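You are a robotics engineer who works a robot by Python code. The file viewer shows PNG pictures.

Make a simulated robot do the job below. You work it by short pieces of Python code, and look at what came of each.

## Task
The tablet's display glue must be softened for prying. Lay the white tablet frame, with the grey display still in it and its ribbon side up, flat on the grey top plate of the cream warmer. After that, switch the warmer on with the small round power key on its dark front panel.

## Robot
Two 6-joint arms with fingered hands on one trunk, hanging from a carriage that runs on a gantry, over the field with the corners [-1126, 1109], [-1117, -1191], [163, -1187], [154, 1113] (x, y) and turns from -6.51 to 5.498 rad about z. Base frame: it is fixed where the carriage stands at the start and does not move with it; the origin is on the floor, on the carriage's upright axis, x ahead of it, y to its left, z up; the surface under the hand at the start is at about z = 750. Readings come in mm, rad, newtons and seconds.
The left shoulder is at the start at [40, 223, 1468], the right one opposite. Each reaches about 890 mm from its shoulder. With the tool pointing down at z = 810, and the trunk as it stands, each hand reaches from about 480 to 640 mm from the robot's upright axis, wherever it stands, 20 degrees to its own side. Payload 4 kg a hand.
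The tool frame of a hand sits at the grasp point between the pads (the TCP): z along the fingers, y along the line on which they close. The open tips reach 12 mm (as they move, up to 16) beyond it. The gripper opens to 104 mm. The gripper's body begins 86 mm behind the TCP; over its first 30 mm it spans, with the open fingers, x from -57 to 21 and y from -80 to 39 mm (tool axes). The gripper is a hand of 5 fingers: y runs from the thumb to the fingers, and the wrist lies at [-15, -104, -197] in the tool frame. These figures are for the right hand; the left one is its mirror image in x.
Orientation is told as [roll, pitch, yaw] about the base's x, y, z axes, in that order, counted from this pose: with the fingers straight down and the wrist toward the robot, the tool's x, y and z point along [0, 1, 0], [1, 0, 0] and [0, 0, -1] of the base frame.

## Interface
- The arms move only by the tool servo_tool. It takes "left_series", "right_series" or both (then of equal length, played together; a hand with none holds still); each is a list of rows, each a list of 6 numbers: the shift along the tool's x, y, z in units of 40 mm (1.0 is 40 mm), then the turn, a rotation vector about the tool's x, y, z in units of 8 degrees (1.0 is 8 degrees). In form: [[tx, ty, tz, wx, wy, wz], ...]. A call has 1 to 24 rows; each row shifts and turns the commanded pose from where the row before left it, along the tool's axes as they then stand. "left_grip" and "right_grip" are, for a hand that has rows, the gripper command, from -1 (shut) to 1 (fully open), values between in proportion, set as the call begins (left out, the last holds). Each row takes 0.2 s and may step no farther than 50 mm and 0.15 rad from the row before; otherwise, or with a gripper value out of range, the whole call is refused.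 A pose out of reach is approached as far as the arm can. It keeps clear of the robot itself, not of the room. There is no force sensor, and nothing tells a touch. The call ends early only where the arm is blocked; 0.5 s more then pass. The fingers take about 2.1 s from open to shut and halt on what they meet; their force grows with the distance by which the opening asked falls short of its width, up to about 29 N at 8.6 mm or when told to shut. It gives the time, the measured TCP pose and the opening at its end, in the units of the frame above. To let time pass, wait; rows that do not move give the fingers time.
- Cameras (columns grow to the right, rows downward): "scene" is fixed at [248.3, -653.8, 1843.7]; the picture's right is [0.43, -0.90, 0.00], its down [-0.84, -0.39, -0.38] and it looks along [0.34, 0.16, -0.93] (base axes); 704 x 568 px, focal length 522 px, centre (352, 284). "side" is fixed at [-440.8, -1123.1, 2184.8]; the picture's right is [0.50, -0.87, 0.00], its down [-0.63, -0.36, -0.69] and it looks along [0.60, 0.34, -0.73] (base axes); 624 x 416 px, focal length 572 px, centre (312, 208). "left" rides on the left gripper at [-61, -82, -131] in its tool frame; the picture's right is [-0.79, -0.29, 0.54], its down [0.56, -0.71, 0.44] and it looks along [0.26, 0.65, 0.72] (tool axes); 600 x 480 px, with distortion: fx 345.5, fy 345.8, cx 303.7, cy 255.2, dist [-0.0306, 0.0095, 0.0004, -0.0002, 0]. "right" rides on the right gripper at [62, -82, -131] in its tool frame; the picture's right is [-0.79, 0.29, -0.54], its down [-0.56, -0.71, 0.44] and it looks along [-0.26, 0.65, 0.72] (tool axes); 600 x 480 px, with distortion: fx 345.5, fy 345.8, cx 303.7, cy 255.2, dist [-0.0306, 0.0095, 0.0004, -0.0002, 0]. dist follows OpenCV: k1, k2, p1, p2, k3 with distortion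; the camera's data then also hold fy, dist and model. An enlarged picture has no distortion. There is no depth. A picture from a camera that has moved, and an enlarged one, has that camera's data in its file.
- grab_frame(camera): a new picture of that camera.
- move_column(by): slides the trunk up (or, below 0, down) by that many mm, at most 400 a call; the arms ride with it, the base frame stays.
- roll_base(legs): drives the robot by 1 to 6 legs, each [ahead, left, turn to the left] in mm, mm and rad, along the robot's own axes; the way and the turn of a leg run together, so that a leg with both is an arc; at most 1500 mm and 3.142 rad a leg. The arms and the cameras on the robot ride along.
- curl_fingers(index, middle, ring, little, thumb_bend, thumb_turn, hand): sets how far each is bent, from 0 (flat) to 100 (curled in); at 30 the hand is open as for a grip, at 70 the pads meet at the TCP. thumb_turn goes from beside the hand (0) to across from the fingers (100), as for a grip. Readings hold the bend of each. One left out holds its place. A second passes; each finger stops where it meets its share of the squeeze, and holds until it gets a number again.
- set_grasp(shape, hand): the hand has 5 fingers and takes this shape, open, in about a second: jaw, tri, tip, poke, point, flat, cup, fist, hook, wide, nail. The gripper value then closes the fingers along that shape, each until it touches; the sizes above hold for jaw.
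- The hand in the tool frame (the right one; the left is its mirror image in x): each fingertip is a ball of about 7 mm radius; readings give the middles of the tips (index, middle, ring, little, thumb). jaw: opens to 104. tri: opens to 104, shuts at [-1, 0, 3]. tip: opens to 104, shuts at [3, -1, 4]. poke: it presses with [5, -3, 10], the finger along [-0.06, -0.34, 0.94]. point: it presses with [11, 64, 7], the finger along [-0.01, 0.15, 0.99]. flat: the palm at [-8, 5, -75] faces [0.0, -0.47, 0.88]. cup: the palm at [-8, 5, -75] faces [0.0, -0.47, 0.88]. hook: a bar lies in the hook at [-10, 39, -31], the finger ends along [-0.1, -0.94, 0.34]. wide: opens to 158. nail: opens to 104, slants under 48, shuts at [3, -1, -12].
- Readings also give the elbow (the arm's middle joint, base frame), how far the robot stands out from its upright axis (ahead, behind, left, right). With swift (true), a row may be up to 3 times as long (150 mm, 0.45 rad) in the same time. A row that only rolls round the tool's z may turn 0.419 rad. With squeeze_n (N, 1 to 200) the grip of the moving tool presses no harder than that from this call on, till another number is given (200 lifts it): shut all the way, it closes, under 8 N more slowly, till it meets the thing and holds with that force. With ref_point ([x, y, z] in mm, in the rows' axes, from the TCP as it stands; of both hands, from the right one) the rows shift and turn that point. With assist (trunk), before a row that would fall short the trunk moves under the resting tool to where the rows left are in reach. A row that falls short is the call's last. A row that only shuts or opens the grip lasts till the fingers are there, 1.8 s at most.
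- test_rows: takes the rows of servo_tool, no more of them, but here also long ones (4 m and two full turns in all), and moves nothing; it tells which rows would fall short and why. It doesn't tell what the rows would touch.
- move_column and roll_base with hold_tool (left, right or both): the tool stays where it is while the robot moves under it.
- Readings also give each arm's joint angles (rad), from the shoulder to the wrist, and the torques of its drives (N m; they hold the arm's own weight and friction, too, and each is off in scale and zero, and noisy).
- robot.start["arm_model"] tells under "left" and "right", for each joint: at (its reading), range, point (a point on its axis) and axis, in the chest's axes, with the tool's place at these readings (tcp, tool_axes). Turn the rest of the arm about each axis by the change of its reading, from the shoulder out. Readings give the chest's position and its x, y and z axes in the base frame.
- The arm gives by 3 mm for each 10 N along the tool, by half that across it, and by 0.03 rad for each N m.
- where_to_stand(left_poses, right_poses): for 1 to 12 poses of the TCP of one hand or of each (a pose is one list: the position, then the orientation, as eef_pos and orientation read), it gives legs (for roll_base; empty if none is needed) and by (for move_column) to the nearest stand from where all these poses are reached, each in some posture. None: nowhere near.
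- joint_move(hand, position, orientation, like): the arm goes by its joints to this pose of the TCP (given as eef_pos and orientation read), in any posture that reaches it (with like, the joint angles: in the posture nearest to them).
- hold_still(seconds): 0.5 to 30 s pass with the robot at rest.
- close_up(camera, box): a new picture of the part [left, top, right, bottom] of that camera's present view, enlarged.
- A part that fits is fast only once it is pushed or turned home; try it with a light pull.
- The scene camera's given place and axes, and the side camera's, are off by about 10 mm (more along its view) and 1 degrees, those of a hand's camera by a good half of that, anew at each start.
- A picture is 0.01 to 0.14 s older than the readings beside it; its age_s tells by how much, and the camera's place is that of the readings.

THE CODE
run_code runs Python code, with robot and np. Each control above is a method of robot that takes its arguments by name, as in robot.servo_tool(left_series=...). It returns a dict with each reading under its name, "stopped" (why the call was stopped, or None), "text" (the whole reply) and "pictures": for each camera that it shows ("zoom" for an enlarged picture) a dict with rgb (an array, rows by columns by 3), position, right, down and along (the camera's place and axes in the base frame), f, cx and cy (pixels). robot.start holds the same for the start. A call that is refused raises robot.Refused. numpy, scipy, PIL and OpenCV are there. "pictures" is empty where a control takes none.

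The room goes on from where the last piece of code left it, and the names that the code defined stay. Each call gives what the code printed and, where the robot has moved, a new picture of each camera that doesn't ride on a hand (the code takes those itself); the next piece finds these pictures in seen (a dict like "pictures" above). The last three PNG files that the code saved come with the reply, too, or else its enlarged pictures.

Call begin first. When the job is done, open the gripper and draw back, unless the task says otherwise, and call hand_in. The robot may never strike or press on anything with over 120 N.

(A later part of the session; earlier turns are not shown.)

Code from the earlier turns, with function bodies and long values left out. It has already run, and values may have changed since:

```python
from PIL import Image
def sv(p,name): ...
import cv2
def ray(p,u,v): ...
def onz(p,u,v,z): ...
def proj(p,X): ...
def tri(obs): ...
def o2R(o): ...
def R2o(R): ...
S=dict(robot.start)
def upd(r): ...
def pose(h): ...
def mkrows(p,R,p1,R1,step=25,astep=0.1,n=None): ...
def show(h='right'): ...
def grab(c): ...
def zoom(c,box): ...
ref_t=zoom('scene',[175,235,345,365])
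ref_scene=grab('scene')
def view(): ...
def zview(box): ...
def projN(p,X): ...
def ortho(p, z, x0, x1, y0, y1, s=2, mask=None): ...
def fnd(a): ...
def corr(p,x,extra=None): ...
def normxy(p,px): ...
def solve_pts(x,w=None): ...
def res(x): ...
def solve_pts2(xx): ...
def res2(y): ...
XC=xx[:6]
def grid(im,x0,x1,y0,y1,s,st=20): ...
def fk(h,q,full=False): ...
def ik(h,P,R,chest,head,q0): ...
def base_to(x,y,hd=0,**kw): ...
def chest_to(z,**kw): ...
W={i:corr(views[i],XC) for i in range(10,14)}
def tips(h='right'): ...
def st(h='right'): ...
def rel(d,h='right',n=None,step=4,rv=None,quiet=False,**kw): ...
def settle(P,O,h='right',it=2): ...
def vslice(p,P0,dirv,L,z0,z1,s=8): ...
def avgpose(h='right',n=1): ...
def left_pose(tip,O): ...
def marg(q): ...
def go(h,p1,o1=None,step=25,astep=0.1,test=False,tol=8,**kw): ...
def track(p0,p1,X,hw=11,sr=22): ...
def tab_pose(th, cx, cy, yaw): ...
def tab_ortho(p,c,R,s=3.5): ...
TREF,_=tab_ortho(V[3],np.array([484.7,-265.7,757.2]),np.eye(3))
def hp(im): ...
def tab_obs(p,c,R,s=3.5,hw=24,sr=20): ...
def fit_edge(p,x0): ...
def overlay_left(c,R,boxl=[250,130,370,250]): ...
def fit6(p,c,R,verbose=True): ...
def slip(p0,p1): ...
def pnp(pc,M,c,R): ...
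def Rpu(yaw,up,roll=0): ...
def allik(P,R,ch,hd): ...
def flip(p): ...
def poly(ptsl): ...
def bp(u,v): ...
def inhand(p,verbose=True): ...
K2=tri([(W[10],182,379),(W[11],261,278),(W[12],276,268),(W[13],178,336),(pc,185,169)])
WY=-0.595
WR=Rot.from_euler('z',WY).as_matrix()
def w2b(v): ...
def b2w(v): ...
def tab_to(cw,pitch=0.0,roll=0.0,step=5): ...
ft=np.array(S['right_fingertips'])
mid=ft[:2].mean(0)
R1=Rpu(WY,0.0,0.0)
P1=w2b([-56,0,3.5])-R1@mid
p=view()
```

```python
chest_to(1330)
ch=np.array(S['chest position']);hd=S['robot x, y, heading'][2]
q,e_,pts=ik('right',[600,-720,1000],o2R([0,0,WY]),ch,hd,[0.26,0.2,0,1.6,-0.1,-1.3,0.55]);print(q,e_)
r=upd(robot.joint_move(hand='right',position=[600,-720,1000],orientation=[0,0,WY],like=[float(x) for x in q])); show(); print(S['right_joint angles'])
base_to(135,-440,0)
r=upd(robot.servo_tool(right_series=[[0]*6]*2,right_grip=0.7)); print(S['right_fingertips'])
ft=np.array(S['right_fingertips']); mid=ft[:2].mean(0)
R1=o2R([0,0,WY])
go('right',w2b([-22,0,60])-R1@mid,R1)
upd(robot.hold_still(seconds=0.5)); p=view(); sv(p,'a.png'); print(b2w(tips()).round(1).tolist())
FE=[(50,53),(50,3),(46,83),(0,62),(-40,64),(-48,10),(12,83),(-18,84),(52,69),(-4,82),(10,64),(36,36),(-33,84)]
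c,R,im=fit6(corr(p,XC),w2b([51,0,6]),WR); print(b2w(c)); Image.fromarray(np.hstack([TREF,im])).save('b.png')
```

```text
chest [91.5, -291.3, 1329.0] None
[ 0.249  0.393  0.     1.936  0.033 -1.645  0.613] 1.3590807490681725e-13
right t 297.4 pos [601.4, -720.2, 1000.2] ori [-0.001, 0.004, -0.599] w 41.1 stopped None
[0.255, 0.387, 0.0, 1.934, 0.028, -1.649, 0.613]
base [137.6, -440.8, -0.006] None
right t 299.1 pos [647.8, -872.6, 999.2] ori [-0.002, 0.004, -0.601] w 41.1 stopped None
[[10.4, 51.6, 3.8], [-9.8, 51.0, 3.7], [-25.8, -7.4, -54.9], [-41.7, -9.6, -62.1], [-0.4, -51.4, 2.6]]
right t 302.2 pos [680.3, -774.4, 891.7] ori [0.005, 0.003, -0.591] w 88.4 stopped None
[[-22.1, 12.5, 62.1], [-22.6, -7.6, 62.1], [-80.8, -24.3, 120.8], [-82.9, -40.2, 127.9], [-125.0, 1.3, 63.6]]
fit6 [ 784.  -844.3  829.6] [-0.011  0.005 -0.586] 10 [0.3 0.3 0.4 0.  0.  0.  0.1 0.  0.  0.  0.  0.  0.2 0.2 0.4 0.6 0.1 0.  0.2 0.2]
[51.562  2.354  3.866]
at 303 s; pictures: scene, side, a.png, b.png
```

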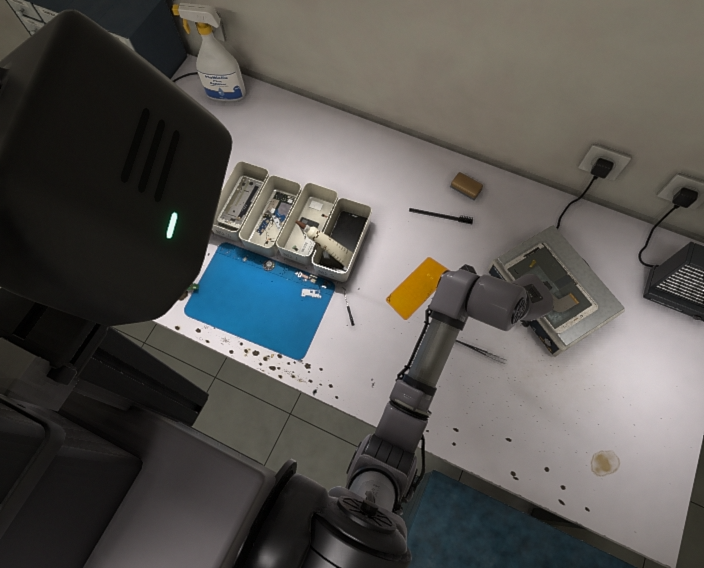

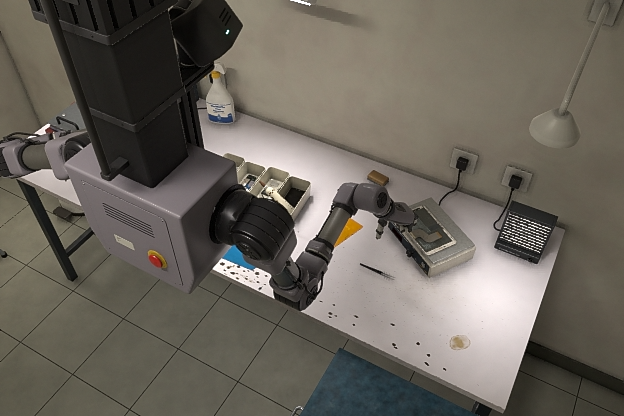

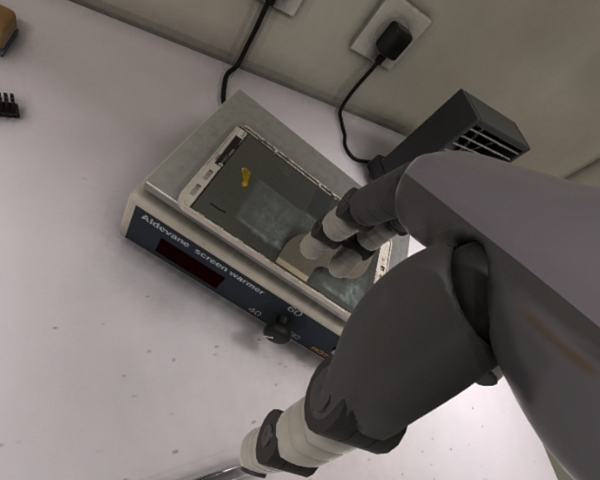

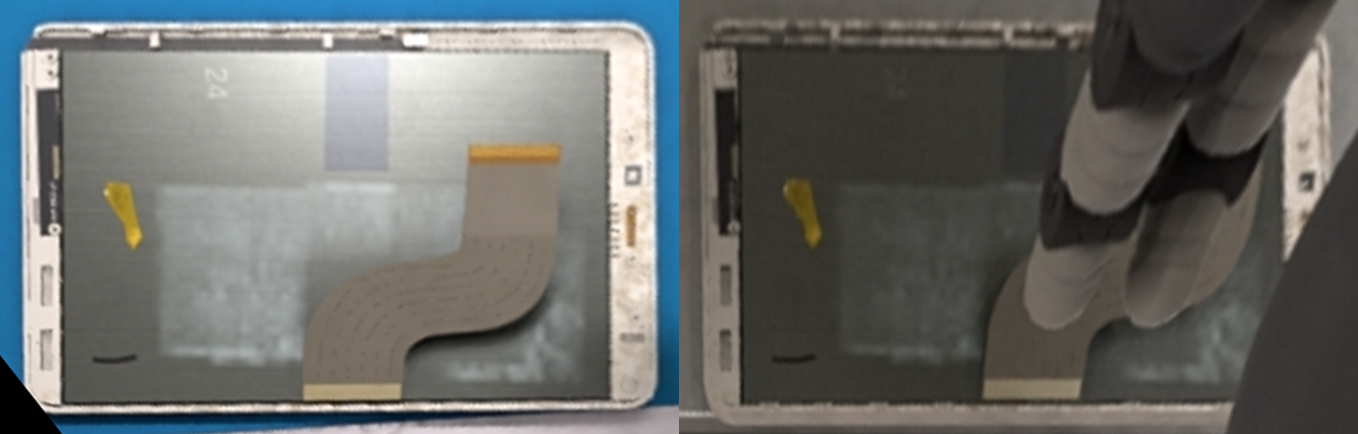

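```python
def tipw(): return b2w(tips())[:2]
rel(WR@(np.array([-20,1.5,20])-tipw().mean(0)),step=8,quiet=True); print(tipw().round(1).tolist())
rel(WR@(np.array([-18,1.5,7.3])-tipw().mean(0)),step=3,quiet=True); print(tipw().round(1).tolist(),S['right_joint torques'])
for k in range(4):
    rel(WR@[8,0,0],n=3,quiet=True); print(tipw().round(1).tolist(),S['right_joint torques'])
    if tipw()[:,2].mean()>10.5: break
p=view(); sv(p,'a.png'); c,R,im=fit6(corr(p,XC),w2b([tipw()[:,0].mean()+62,2,6]),WR); print(b2w(c))
sv(zoom('side',[350,190,480,290]),'c.png')
```

```text
[[-21.3, 9.5, 20.0], [-21.7, -10.7, 20.0]]
[[-16.4, 8.8, 8.8], [-16.9, -11.4, 8.8]] [13.21, 0.84, 0.12, 7.84, -1.18, 0.71, -0.01]
[[-9.2, 12.4, 6.2], [-9.7, -7.9, 6.2]] [13.44, 1.84, 0.1, 7.81, -1.09, 0.61, -0.01]
[[0.1, 11.4, 7.4], [-0.4, -8.9, 7.4]] [14.6, 2.51, 0.15, 7.91, -1.1, 0.65, -0.08]
[[7.5, 10.5, 8.3], [7.7, -9.7, 8.4]] [15.04, 2.48, 0.4, 7.67, -1.09, 0.65, -0.08]
[[15.0, 10.5, 7.6], [14.2, -9.9, 8.4]] [15.44, 2.5, 0.3, 7.64, -1.04, 0.72, -0.06]
fit6 [ 803.7 -857.1  832.2] [-0.031  0.012 -0.568] 10 [0.  0.2 0.3 0.4 0.4 0.1 0.6 0.2 0.1 0.1 0.1 0.  0.3 0.4 0.4 0.6 0.8 0.8 0.1 0.1]
[75.063  2.819  6.478]
at 309 s; pictures: scene, side, a.png, c.png
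```

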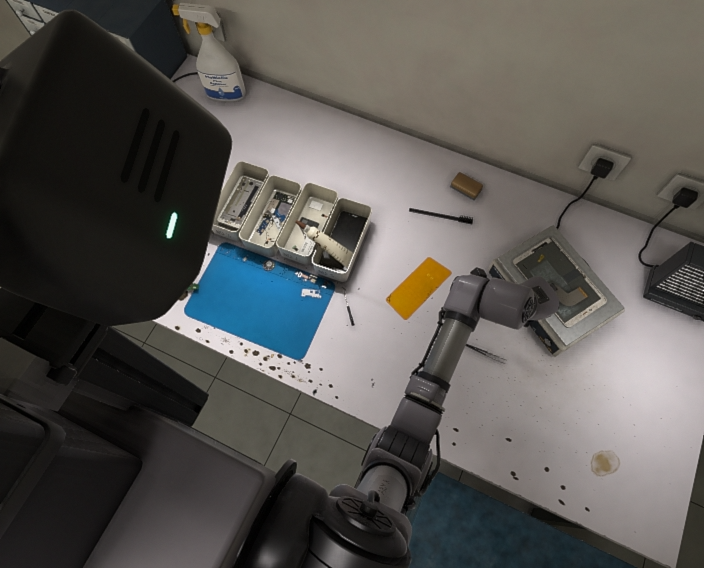

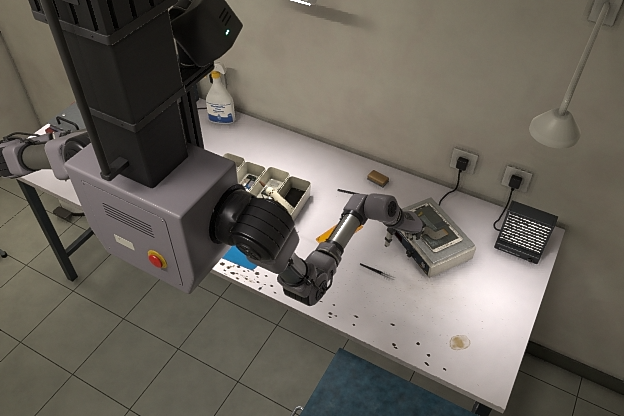

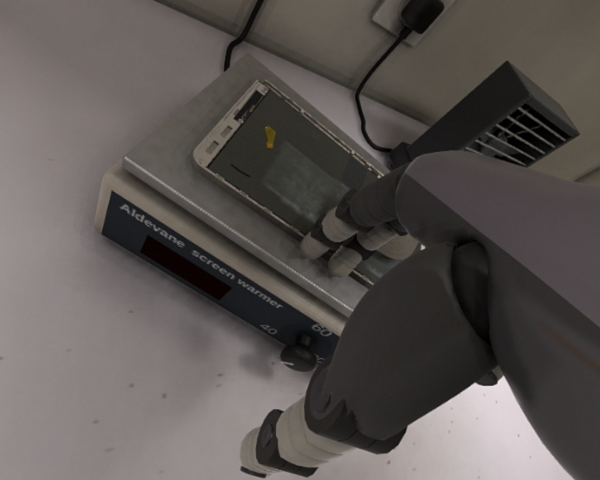

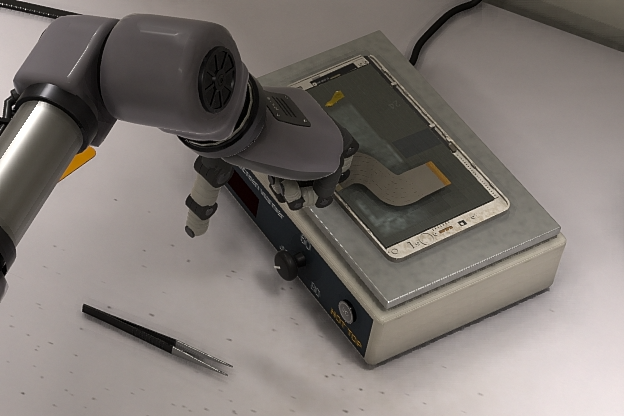

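```python
rel(WR@[-8,0,2],n=2,quiet=True); rel(WR@[-50,-30,80],step=15)
sv(zoom('scene',[460,215,630,365]),'b.png')
r=upd(robot.set_grasp(shape='point',hand='right')); upd(robot.hold_still(seconds=1.5)); print(S['right_fingertips'],S['right_joint angles'])
TIPR=np.array(S['right_fingertips'][0])
KW=b2w(K2[0]); print(KW)
for ch,hd in [(S['chest position'],0),([60,-480,1250],0),([20,-480,1150],0),([0,-560,1150],0),([135,-560,1400],0)]:
  for pit in (-0.5,-0.62):
    Rk=o2R([0,pit,WY]); Pk=w2b(KW+[-7,0,0])-Rk@TIPR
    q,e_,pts=ik('right',Pk,Rk,np.array(ch,float),hd,S['right_joint angles']); print(ch,pit,q,round(e_,1),pts[3].round(),pts[5].round(),'cam',(Pk+Rk@[62,-82,-131]).round())
```

```text
right t 312.0 pos [647.5, -787.7, 918.3] ori [0.005, 0.0, -0.59] w 88.9 stopped None
  tips [[696.5, -807.7, 913.9], [685.2, -824.7, 914.3], [626.8, -805.2, 973.1], [604.6, -759.4, 915.7]] tq [12.58, 1.6, 0.14, 7.17, -1.1, 0.54, -0.11]
[[10.9, 63.0, -0.9], [-10.0, -7.2, -57.3], [-25.9, -9.6, -62.8], [-41.8, -10.8, -66.5], [17.3, 30.7, -27.1]] [0.169, 0.052, 0.0, 1.827, -0.29, -1.447, 0.548]
[ -9.71  -87.211 -38.055]
[140.4, -442.4, 1329.7] -0.5 [-0.106  0.204  0.     1.193 -1.335 -0.462  1.789] 0.0 [ 175. -735.  991.] [ 463. -767.  880.] cam [ 549. -732.  832.]
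[140.4, -442.4, 1329.7] -0.62 [-0.09   0.232  0.     1.077 -1.744 -0.495  2.221] 0.0 [ 180. -745.  993.] [ 455. -761.  850.] cam [ 546. -729.  809.]
[60, -480, 1250] -0.5 [ 0.074  0.074  0.     1.318 -0.996 -0.601  1.249] 0.0 [ 155. -729.  910.] [ 463. -767.  880.] cam [ 549. -732.  832.]
[60, -480, 1250] -0.62 [ 0.062  0.107  0.     1.207 -1.363 -0.529  1.645] 0.0 [ 151. -740.  910.] [ 455. -761.  850.] cam [ 546. -729.  809.]
[20, -480, 1150] -0.5 [ 0.206  0.048  0.     1.516 -0.725 -0.816  0.86 ] 0.0 [ 160. -720.  820.] [ 463. -767.  880.] cam [ 549. -732.  832.]
[20, -480, 1150] -0.62 [ 0.17   0.061  0.     1.435 -0.955 -0.67   1.099] 0.0 [ 148. -724.  817.] [ 455. -761.  850.] cam [ 546. -729.  809.]
[0, -560, 1150] -0.5 [ 0.262 -0.142  0.     1.423 -0.954 -0.807  0.918] 0.0 [ 157. -734.  829.] [ 463. -767.  880.] cam [ 549. -732.  832.]
[0, -560, 1150] -0.62 [ 0.226 -0.117  0.     1.348 -1.183 -0.685  1.166] 0.0 [ 146. -743.  824.] [ 455. -761.  850.] cam [ 546. -729.  809.]
[135, -560, 1400] -0.5 [ 0.008  0.006  0.     0.864 -1.889 -0.564  2.221] 0.0 [ 208. -785. 1056.] [ 463. -767.  880.] cam [ 549. -732.  832.]
[135, -560, 1400] -0.62 [ 0.059  0.023  0.     0.707 -2.161 -0.686  2.511] 0.0 [ 226. -791. 1058.] [ 455. -761.  850.] cam [ 546. -729.  809.]
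at 315 s; pictures: scene, side, b.png
```

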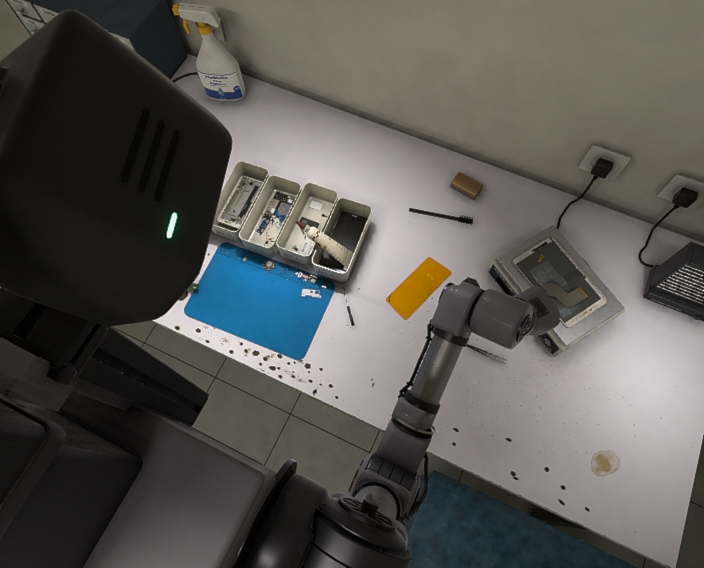

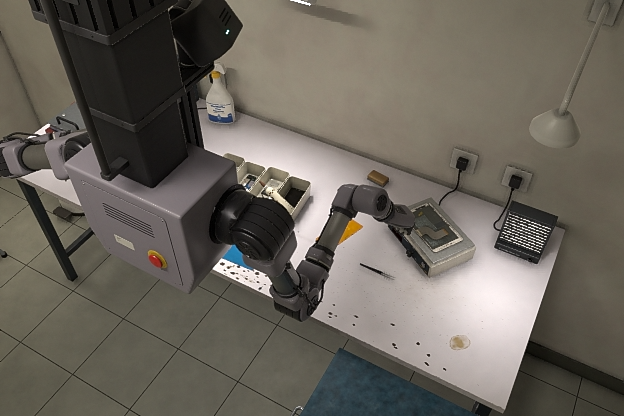

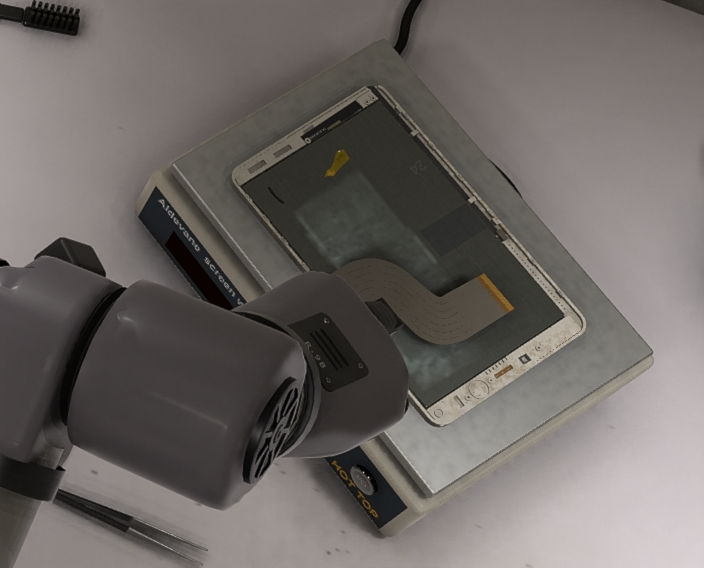

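```python
base_to(45,-460,0); chest_to(1250); show(); show('left')
Rk=o2R([0,-0.55,WY])
def kp(d): return w2b(KW+np.array(d,float))-Rk@TIPR
t=go('right',kp([-70,0,40]),Rk,test=True); t2=go('right',kp([0,0,0]),Rk,test=True)
if 'every row is in reach' in t['text']:
    go('right',kp([-70,0,40]),Rk,step=15,astep=0.06); go('right',kp([-45,0,0]),Rk,step=10)
    upd(robot.hold_still(seconds=0.5)); print(b2w(tips()).round(1).tolist(),S['right_joint angles'])
    p=view(); sv(p,'a.png'); sv(zoom('side',[350,200,480,300]),'c.png'); sv(zoom('scene',[470,280,610,400]),'b.png')
```

```text
base [42.8, -463.8, 0.001] None
right t 316.4 pos [553.7, -804.2, 917.4] ori [0.004, 0.002, -0.583] w 96.0 stopped None
chest [44.1, -463.0, 1249.9] None
right t 318.0 pos [552.9, -803.8, 839.6] ori [0.005, 0.0, -0.583] w 96.0 stopped None
left t 318.0 pos [467.9, -62.5, 933.0] ori [0.004, 0.0, 0.007] w 0.0 stopped None
every row is in reach
right fingertips at the last pose, as now bent (base frame): [[627.0, -845.0, 825.0], [540.0, -812.0, 838.0], [527.0, -822.0, 841.0], [516.0, -834.0, 844.0], [596.0, -816.0, 831.0]]
every row is in reach
right fingertips at the last pose, as now bent (base frame): [[685.0, -884.0, 785.0], [598.0, -851.0, 798.0], [585.0, -862.0, 801.0], [574.0, -873.0, 804.0], [654.0, -855.0, 791.0]]
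right t 320.5 pos [574.7, -825.3, 792.0] ori [0.0, -0.548, -0.592] w 96.0 stopped None
right t 321.9 pos [596.2, -836.8, 754.5] ori [-0.003, -0.547, -0.595] w 96.0 stopped None
[[-55.1, -86.0, -37.7], [-144.4, -106.7, -26.0], [-149.3, -122.6, -22.5], [-152.3, -138.5, -19.9], [-96.3, -79.4, -32.1]] [0.019, 0.077, 0.0, 1.337, -1.124, -0.578, 1.377]
at 322 s; pictures: scene, side, a.png, c.png, b.png
```

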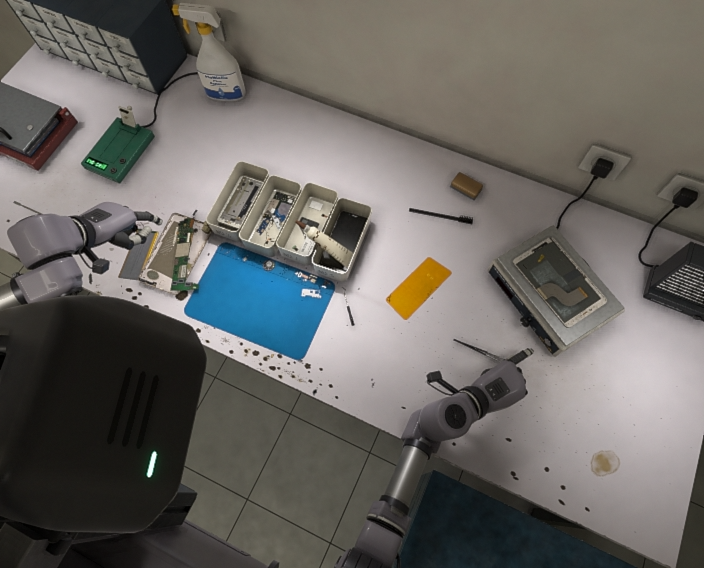

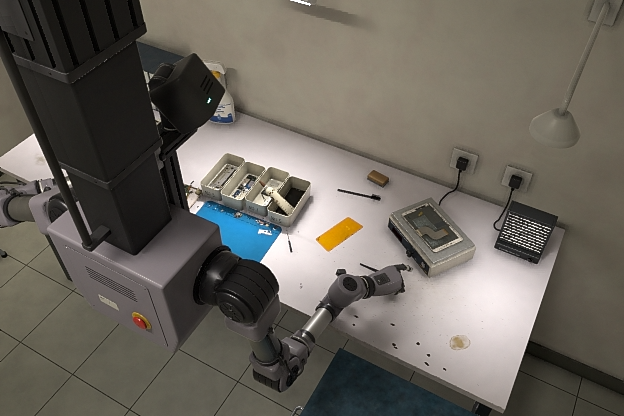

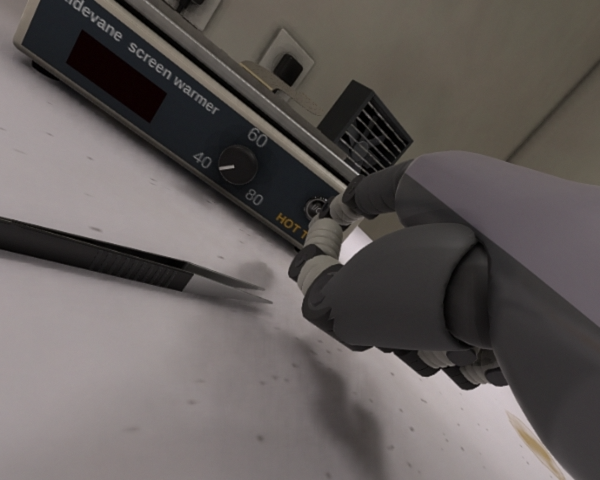

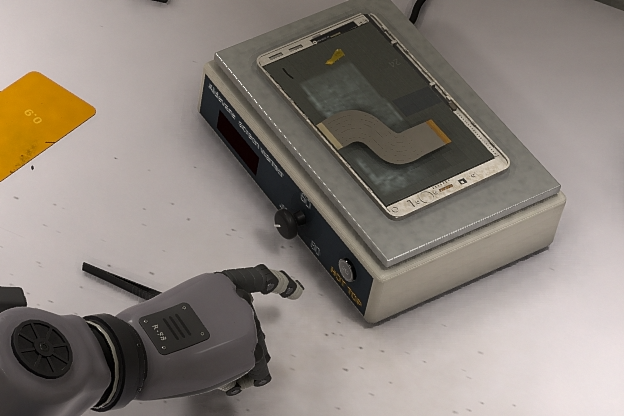

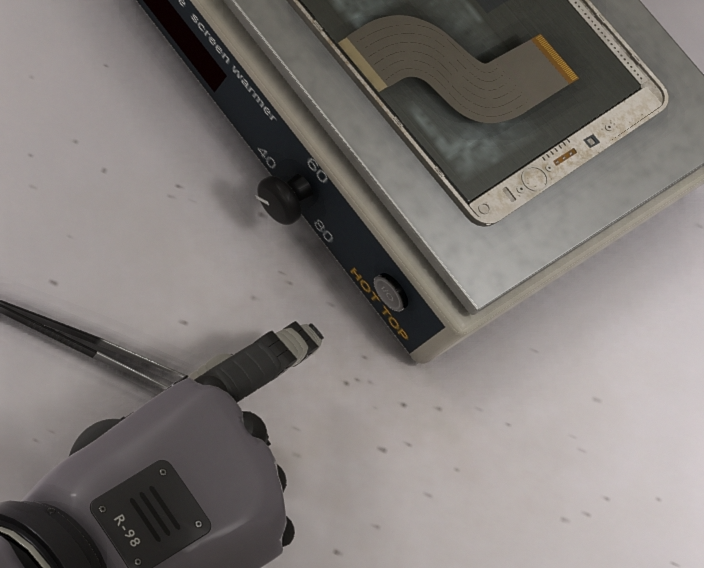

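```python
pc=corr(p,XC); print(proj(pc,K2[0]))
K3=tri([(W[10],182,379),(W[11],261,278),(W[12],276,268),(W[13],178,336),(pc,316.5,209)]); print(K3,b2w(K3[0]))
KW=(b2w(K3[0])+KW)/2
rel(WR@(KW+[-13,0,0]-b2w(tips())[0]),step=5,quiet=True); upd(robot.hold_still(seconds=0.5)); print(b2w(tips())[0],KW,S['right_joint torques'])
p=view(); sv(zview([270,160,380,260]),'a.png'); sv(zoom('side',[395,240,455,285]),'c.png'); sv(zoom('scene',[505,305,590,375]),'b.png')
```

```text
[316.838 208.315]
(array([ 683.1  , -884.379,  786.941]), [1.3, 1.3, 2.1, 0.6, 0.1]) [ -9.567 -87.363 -38.759]
[-22.968 -88.972 -38.7  ] [ -9.638 -87.287 -38.407] [10.81, 3.01, 0.05, 8.18, -0.75, 0.22, -0.02]
at 325 s; pictures: scene, side, a.png, c.png, b.png
```

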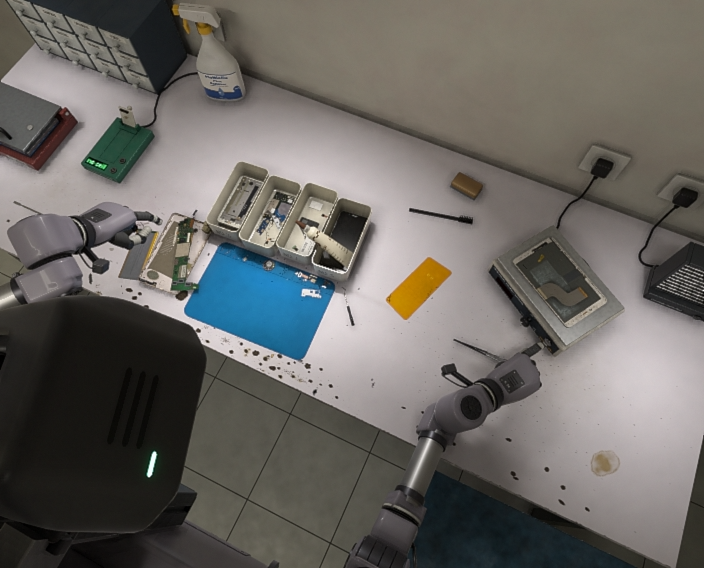

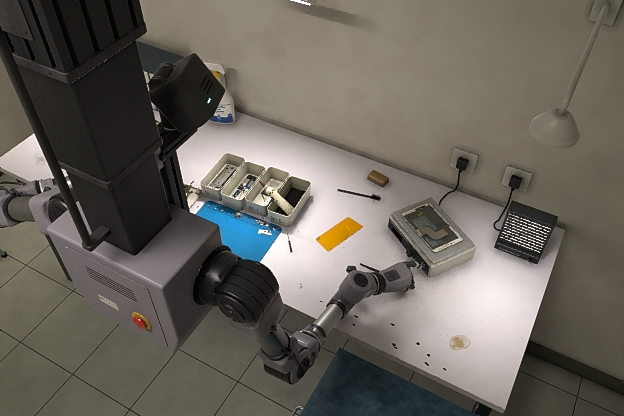

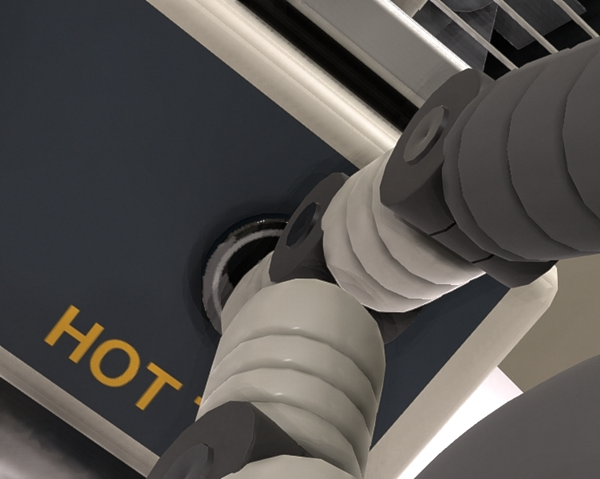

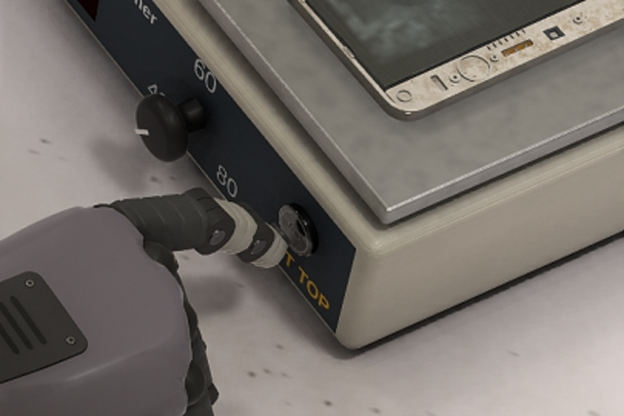

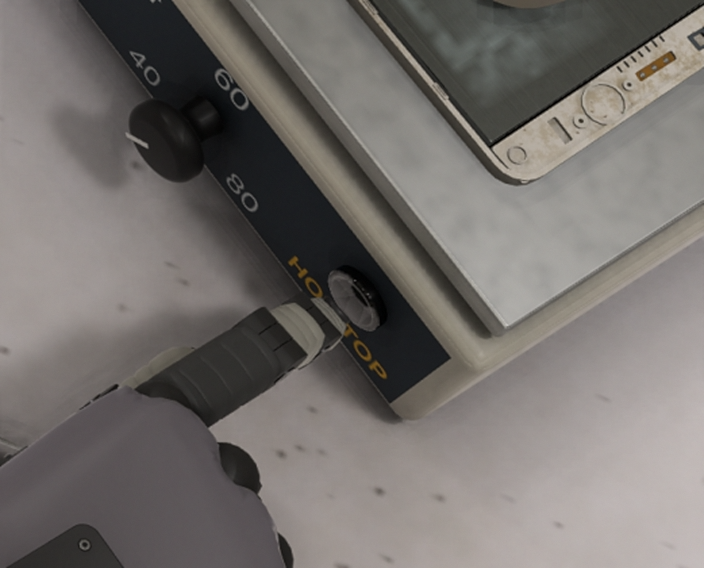

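```python
def onpanel(pc,u,v):
    o,d=ray(pc,u,v); n=WR[:,0]; return o+d*((w2b([-6,0,0])-o)@n)/(d@n)
DC=[onpanel(pc,*uv) for uv in [(86,36),(162,95),(150,115),(72,62)]]
def disp(p):
    m=np.zeros((480,600),np.uint8); cv2.fillPoly(m,[np.array([proj(corr(p,XC),x) for x in DC]).round().astype(np.int32)],255)
    v=p['rgb'][m>0]; return len(v),np.percentile(v,95,axis=0)
print(disp(p)); base_d=disp(p)[1]
for k in range(8):
    rel(WR@[1.5,0.3 if k<3 else 0,0],n=1,quiet=True); p=grab('right'); d=disp(p)
    print(k,b2w(tips())[0].round(1),S['right_fingertips'][0],S['right_joint torques'],d)
    if d[1].max()>base_d.max()+50 or S['right_joint torques'][0]>18: break
sv(p,'a.png'); sv(zoom('side',[380,200,470,285]),'c.png'); sv(zoom('scene',[505,305,590,375]),'b.png')
```

```text
(3637, array([14.,  2.,  2.]))
0 [-23.1 -89.  -38.7] [10.9, 63.0, -0.9] [11.16, 2.81, 0.17, 8.02, -0.74, 0.22, 0.0] (3637, array([13.,  2.,  2.]))
1 [-18.9 -87.3 -37.5] [10.9, 63.0, -0.9] [11.82, 3.42, 0.37, 8.1, -0.71, 0.22, -0.08] (3707, array([14.,  2.,  2.]))
2 [-16.5 -87.8 -38.5] [10.6, 62.1, -0.2] [11.66, 3.78, 0.13, 8.3, -0.9, 0.35, -0.02] (3784, array([255.  , 166.  , 156.85]))
at 327 s; pictures: scene, side, a.png, c.png, b.png
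```

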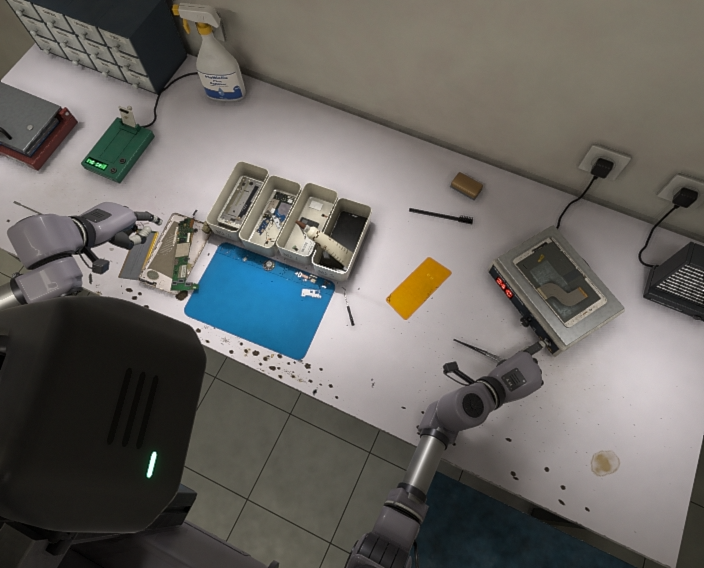

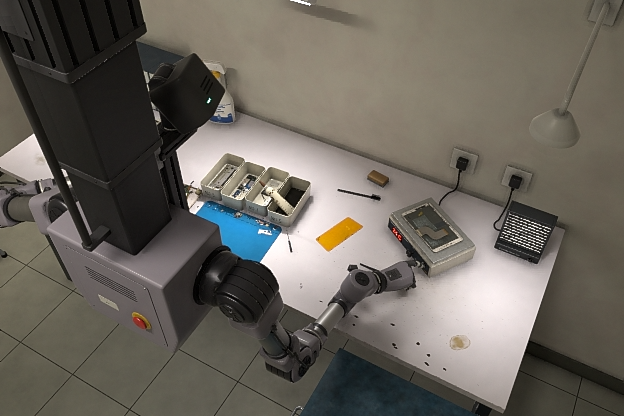

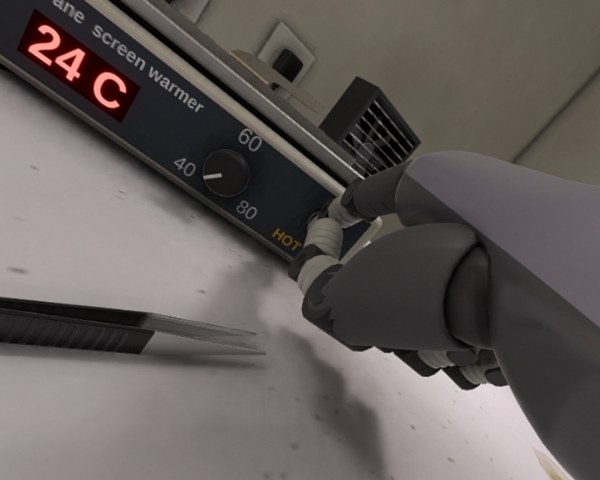

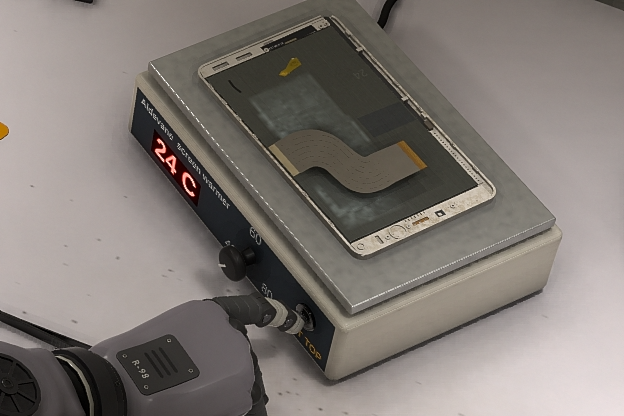

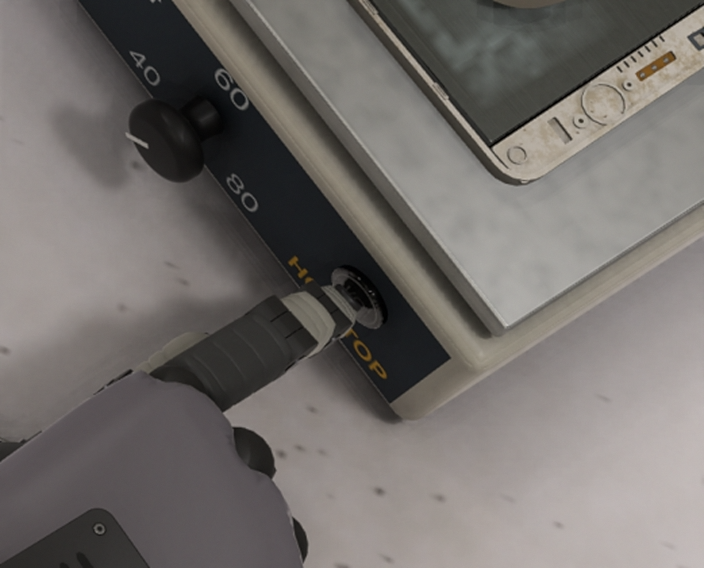

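```python
rel(WR@[-30,0,0],n=4,quiet=True); p=grab('right'); print(disp(p))
rel(WR@[-30,0,50],step=15,quiet=True)
chest_to(1440); base_to(-200,-300,0)
upd(robot.set_grasp(shape='jaw',hand='right')); upd(robot.set_grasp(shape='jaw',hand='left'))
upd(robot.hold_still(seconds=8)); show(); show('left')
sv(zoom('side',[375,190,485,285]),'a.png'); sv(zoom('scene',[470,215,640,365]),'b.png')
now=grab('scene')
d=np.abs(cv2.GaussianBlur(now['rgb'].astype(np.float32),(0,0),1)-cv2.GaussianBlur(ref_scene['rgb'].astype(np.float32),(0,0),1)).max(2)
t_now=zoom('scene',[175,235,345,365])
Image.fromarray(np.vstack([np.hstack([ref_t['rgb'],t_now['rgb']]),np.hstack([now['rgb'],np.repeat(np.clip(d*3,0,255).astype(np.uint8)[...,None],3,2)])])).save('c.png')
```

```text
(2707, array([255., 180., 169.]))
chest [43.7, -463.3, 1437.4] None
base [-194.9, -296.8, 0.004] None
right t 334.2 pos [336.2, -661.3, 995.2] ori [-0.003, -0.547, -0.599] w 0.0 stopped None
right t 344.2 pos [336.0, -661.0, 995.4] ori [-0.003, -0.546, -0.6] w 99.8 stopped None
left t 344.2 pos [233.6, 100.9, 1124.1] ori [0.001, 0.0, 0.003] w 96.4 stopped None
at 345 s; pictures: scene, side, a.png, b.png, c.png
```

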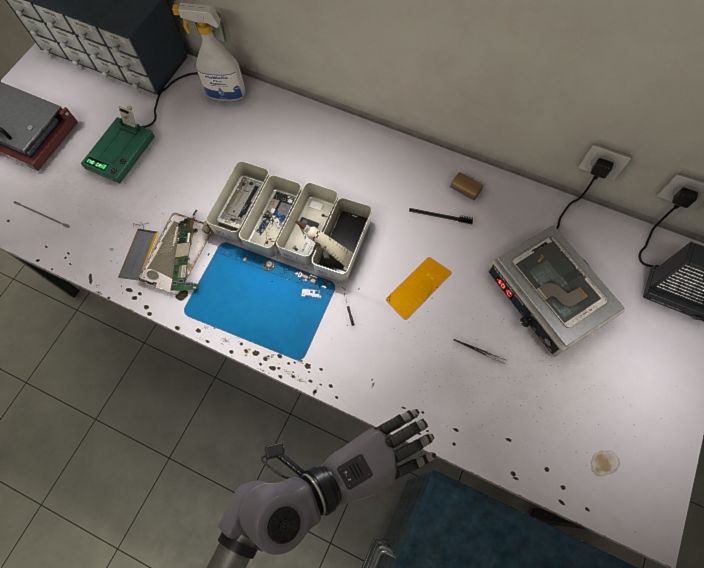

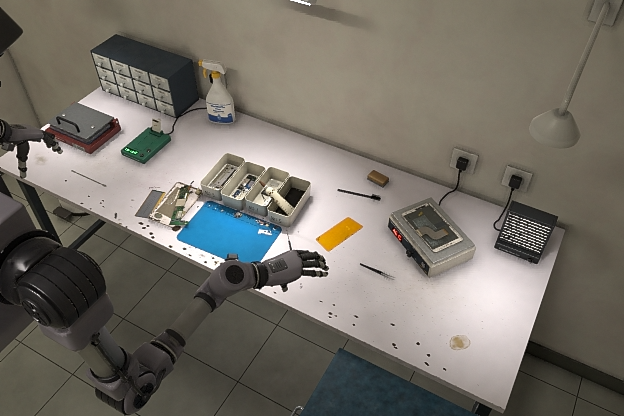

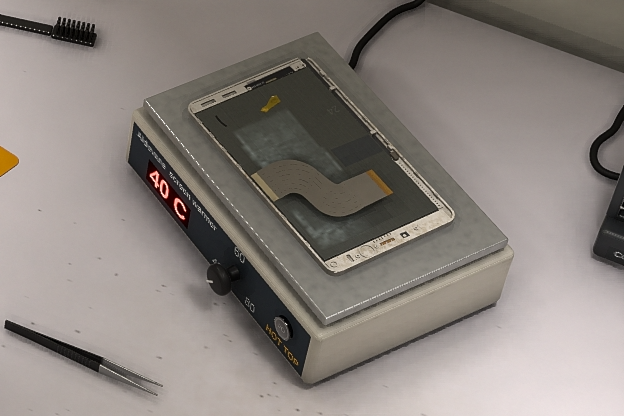

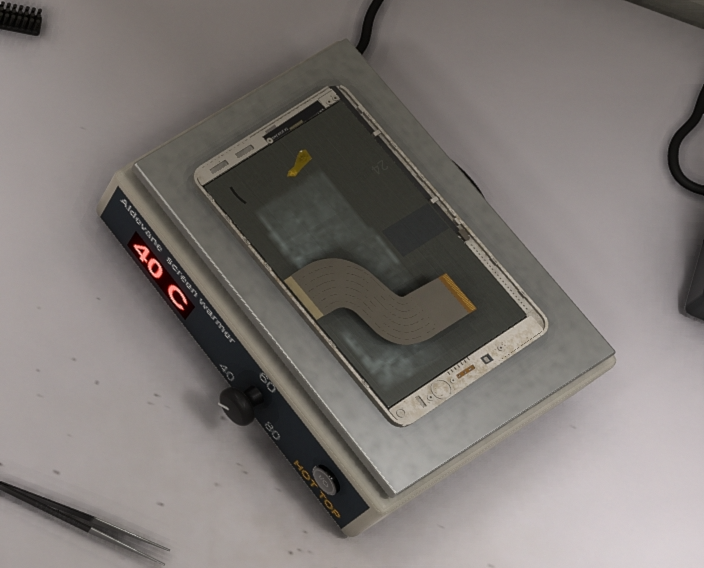

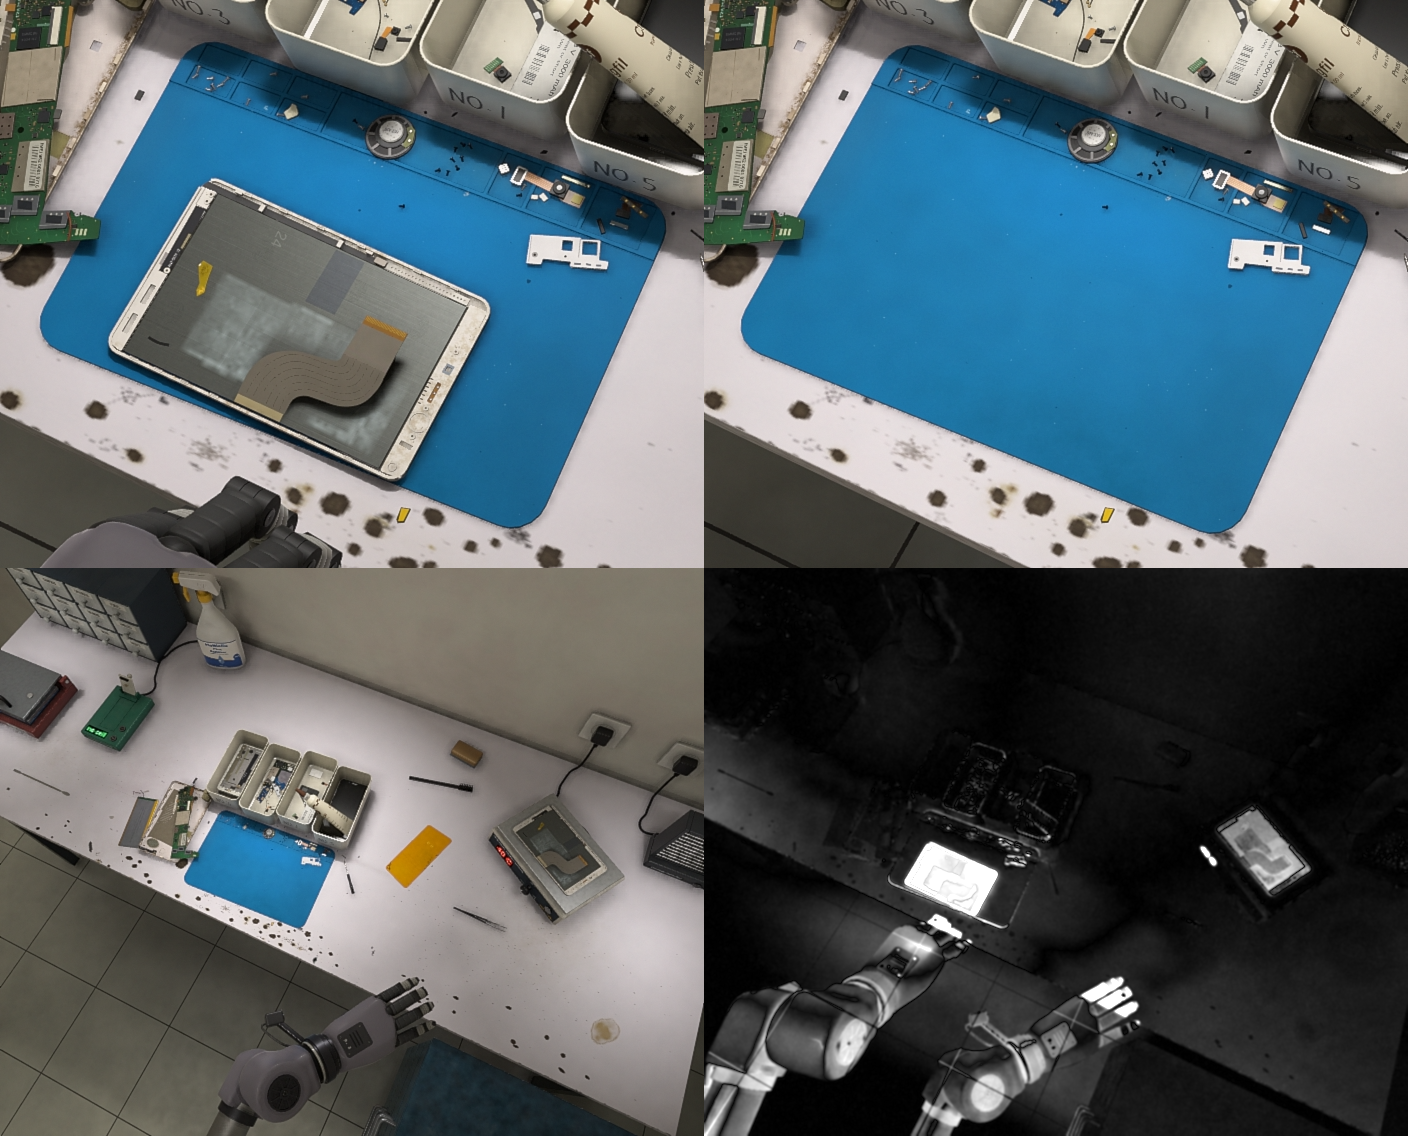

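Request:
hand_in()

```text
Handed in.
```

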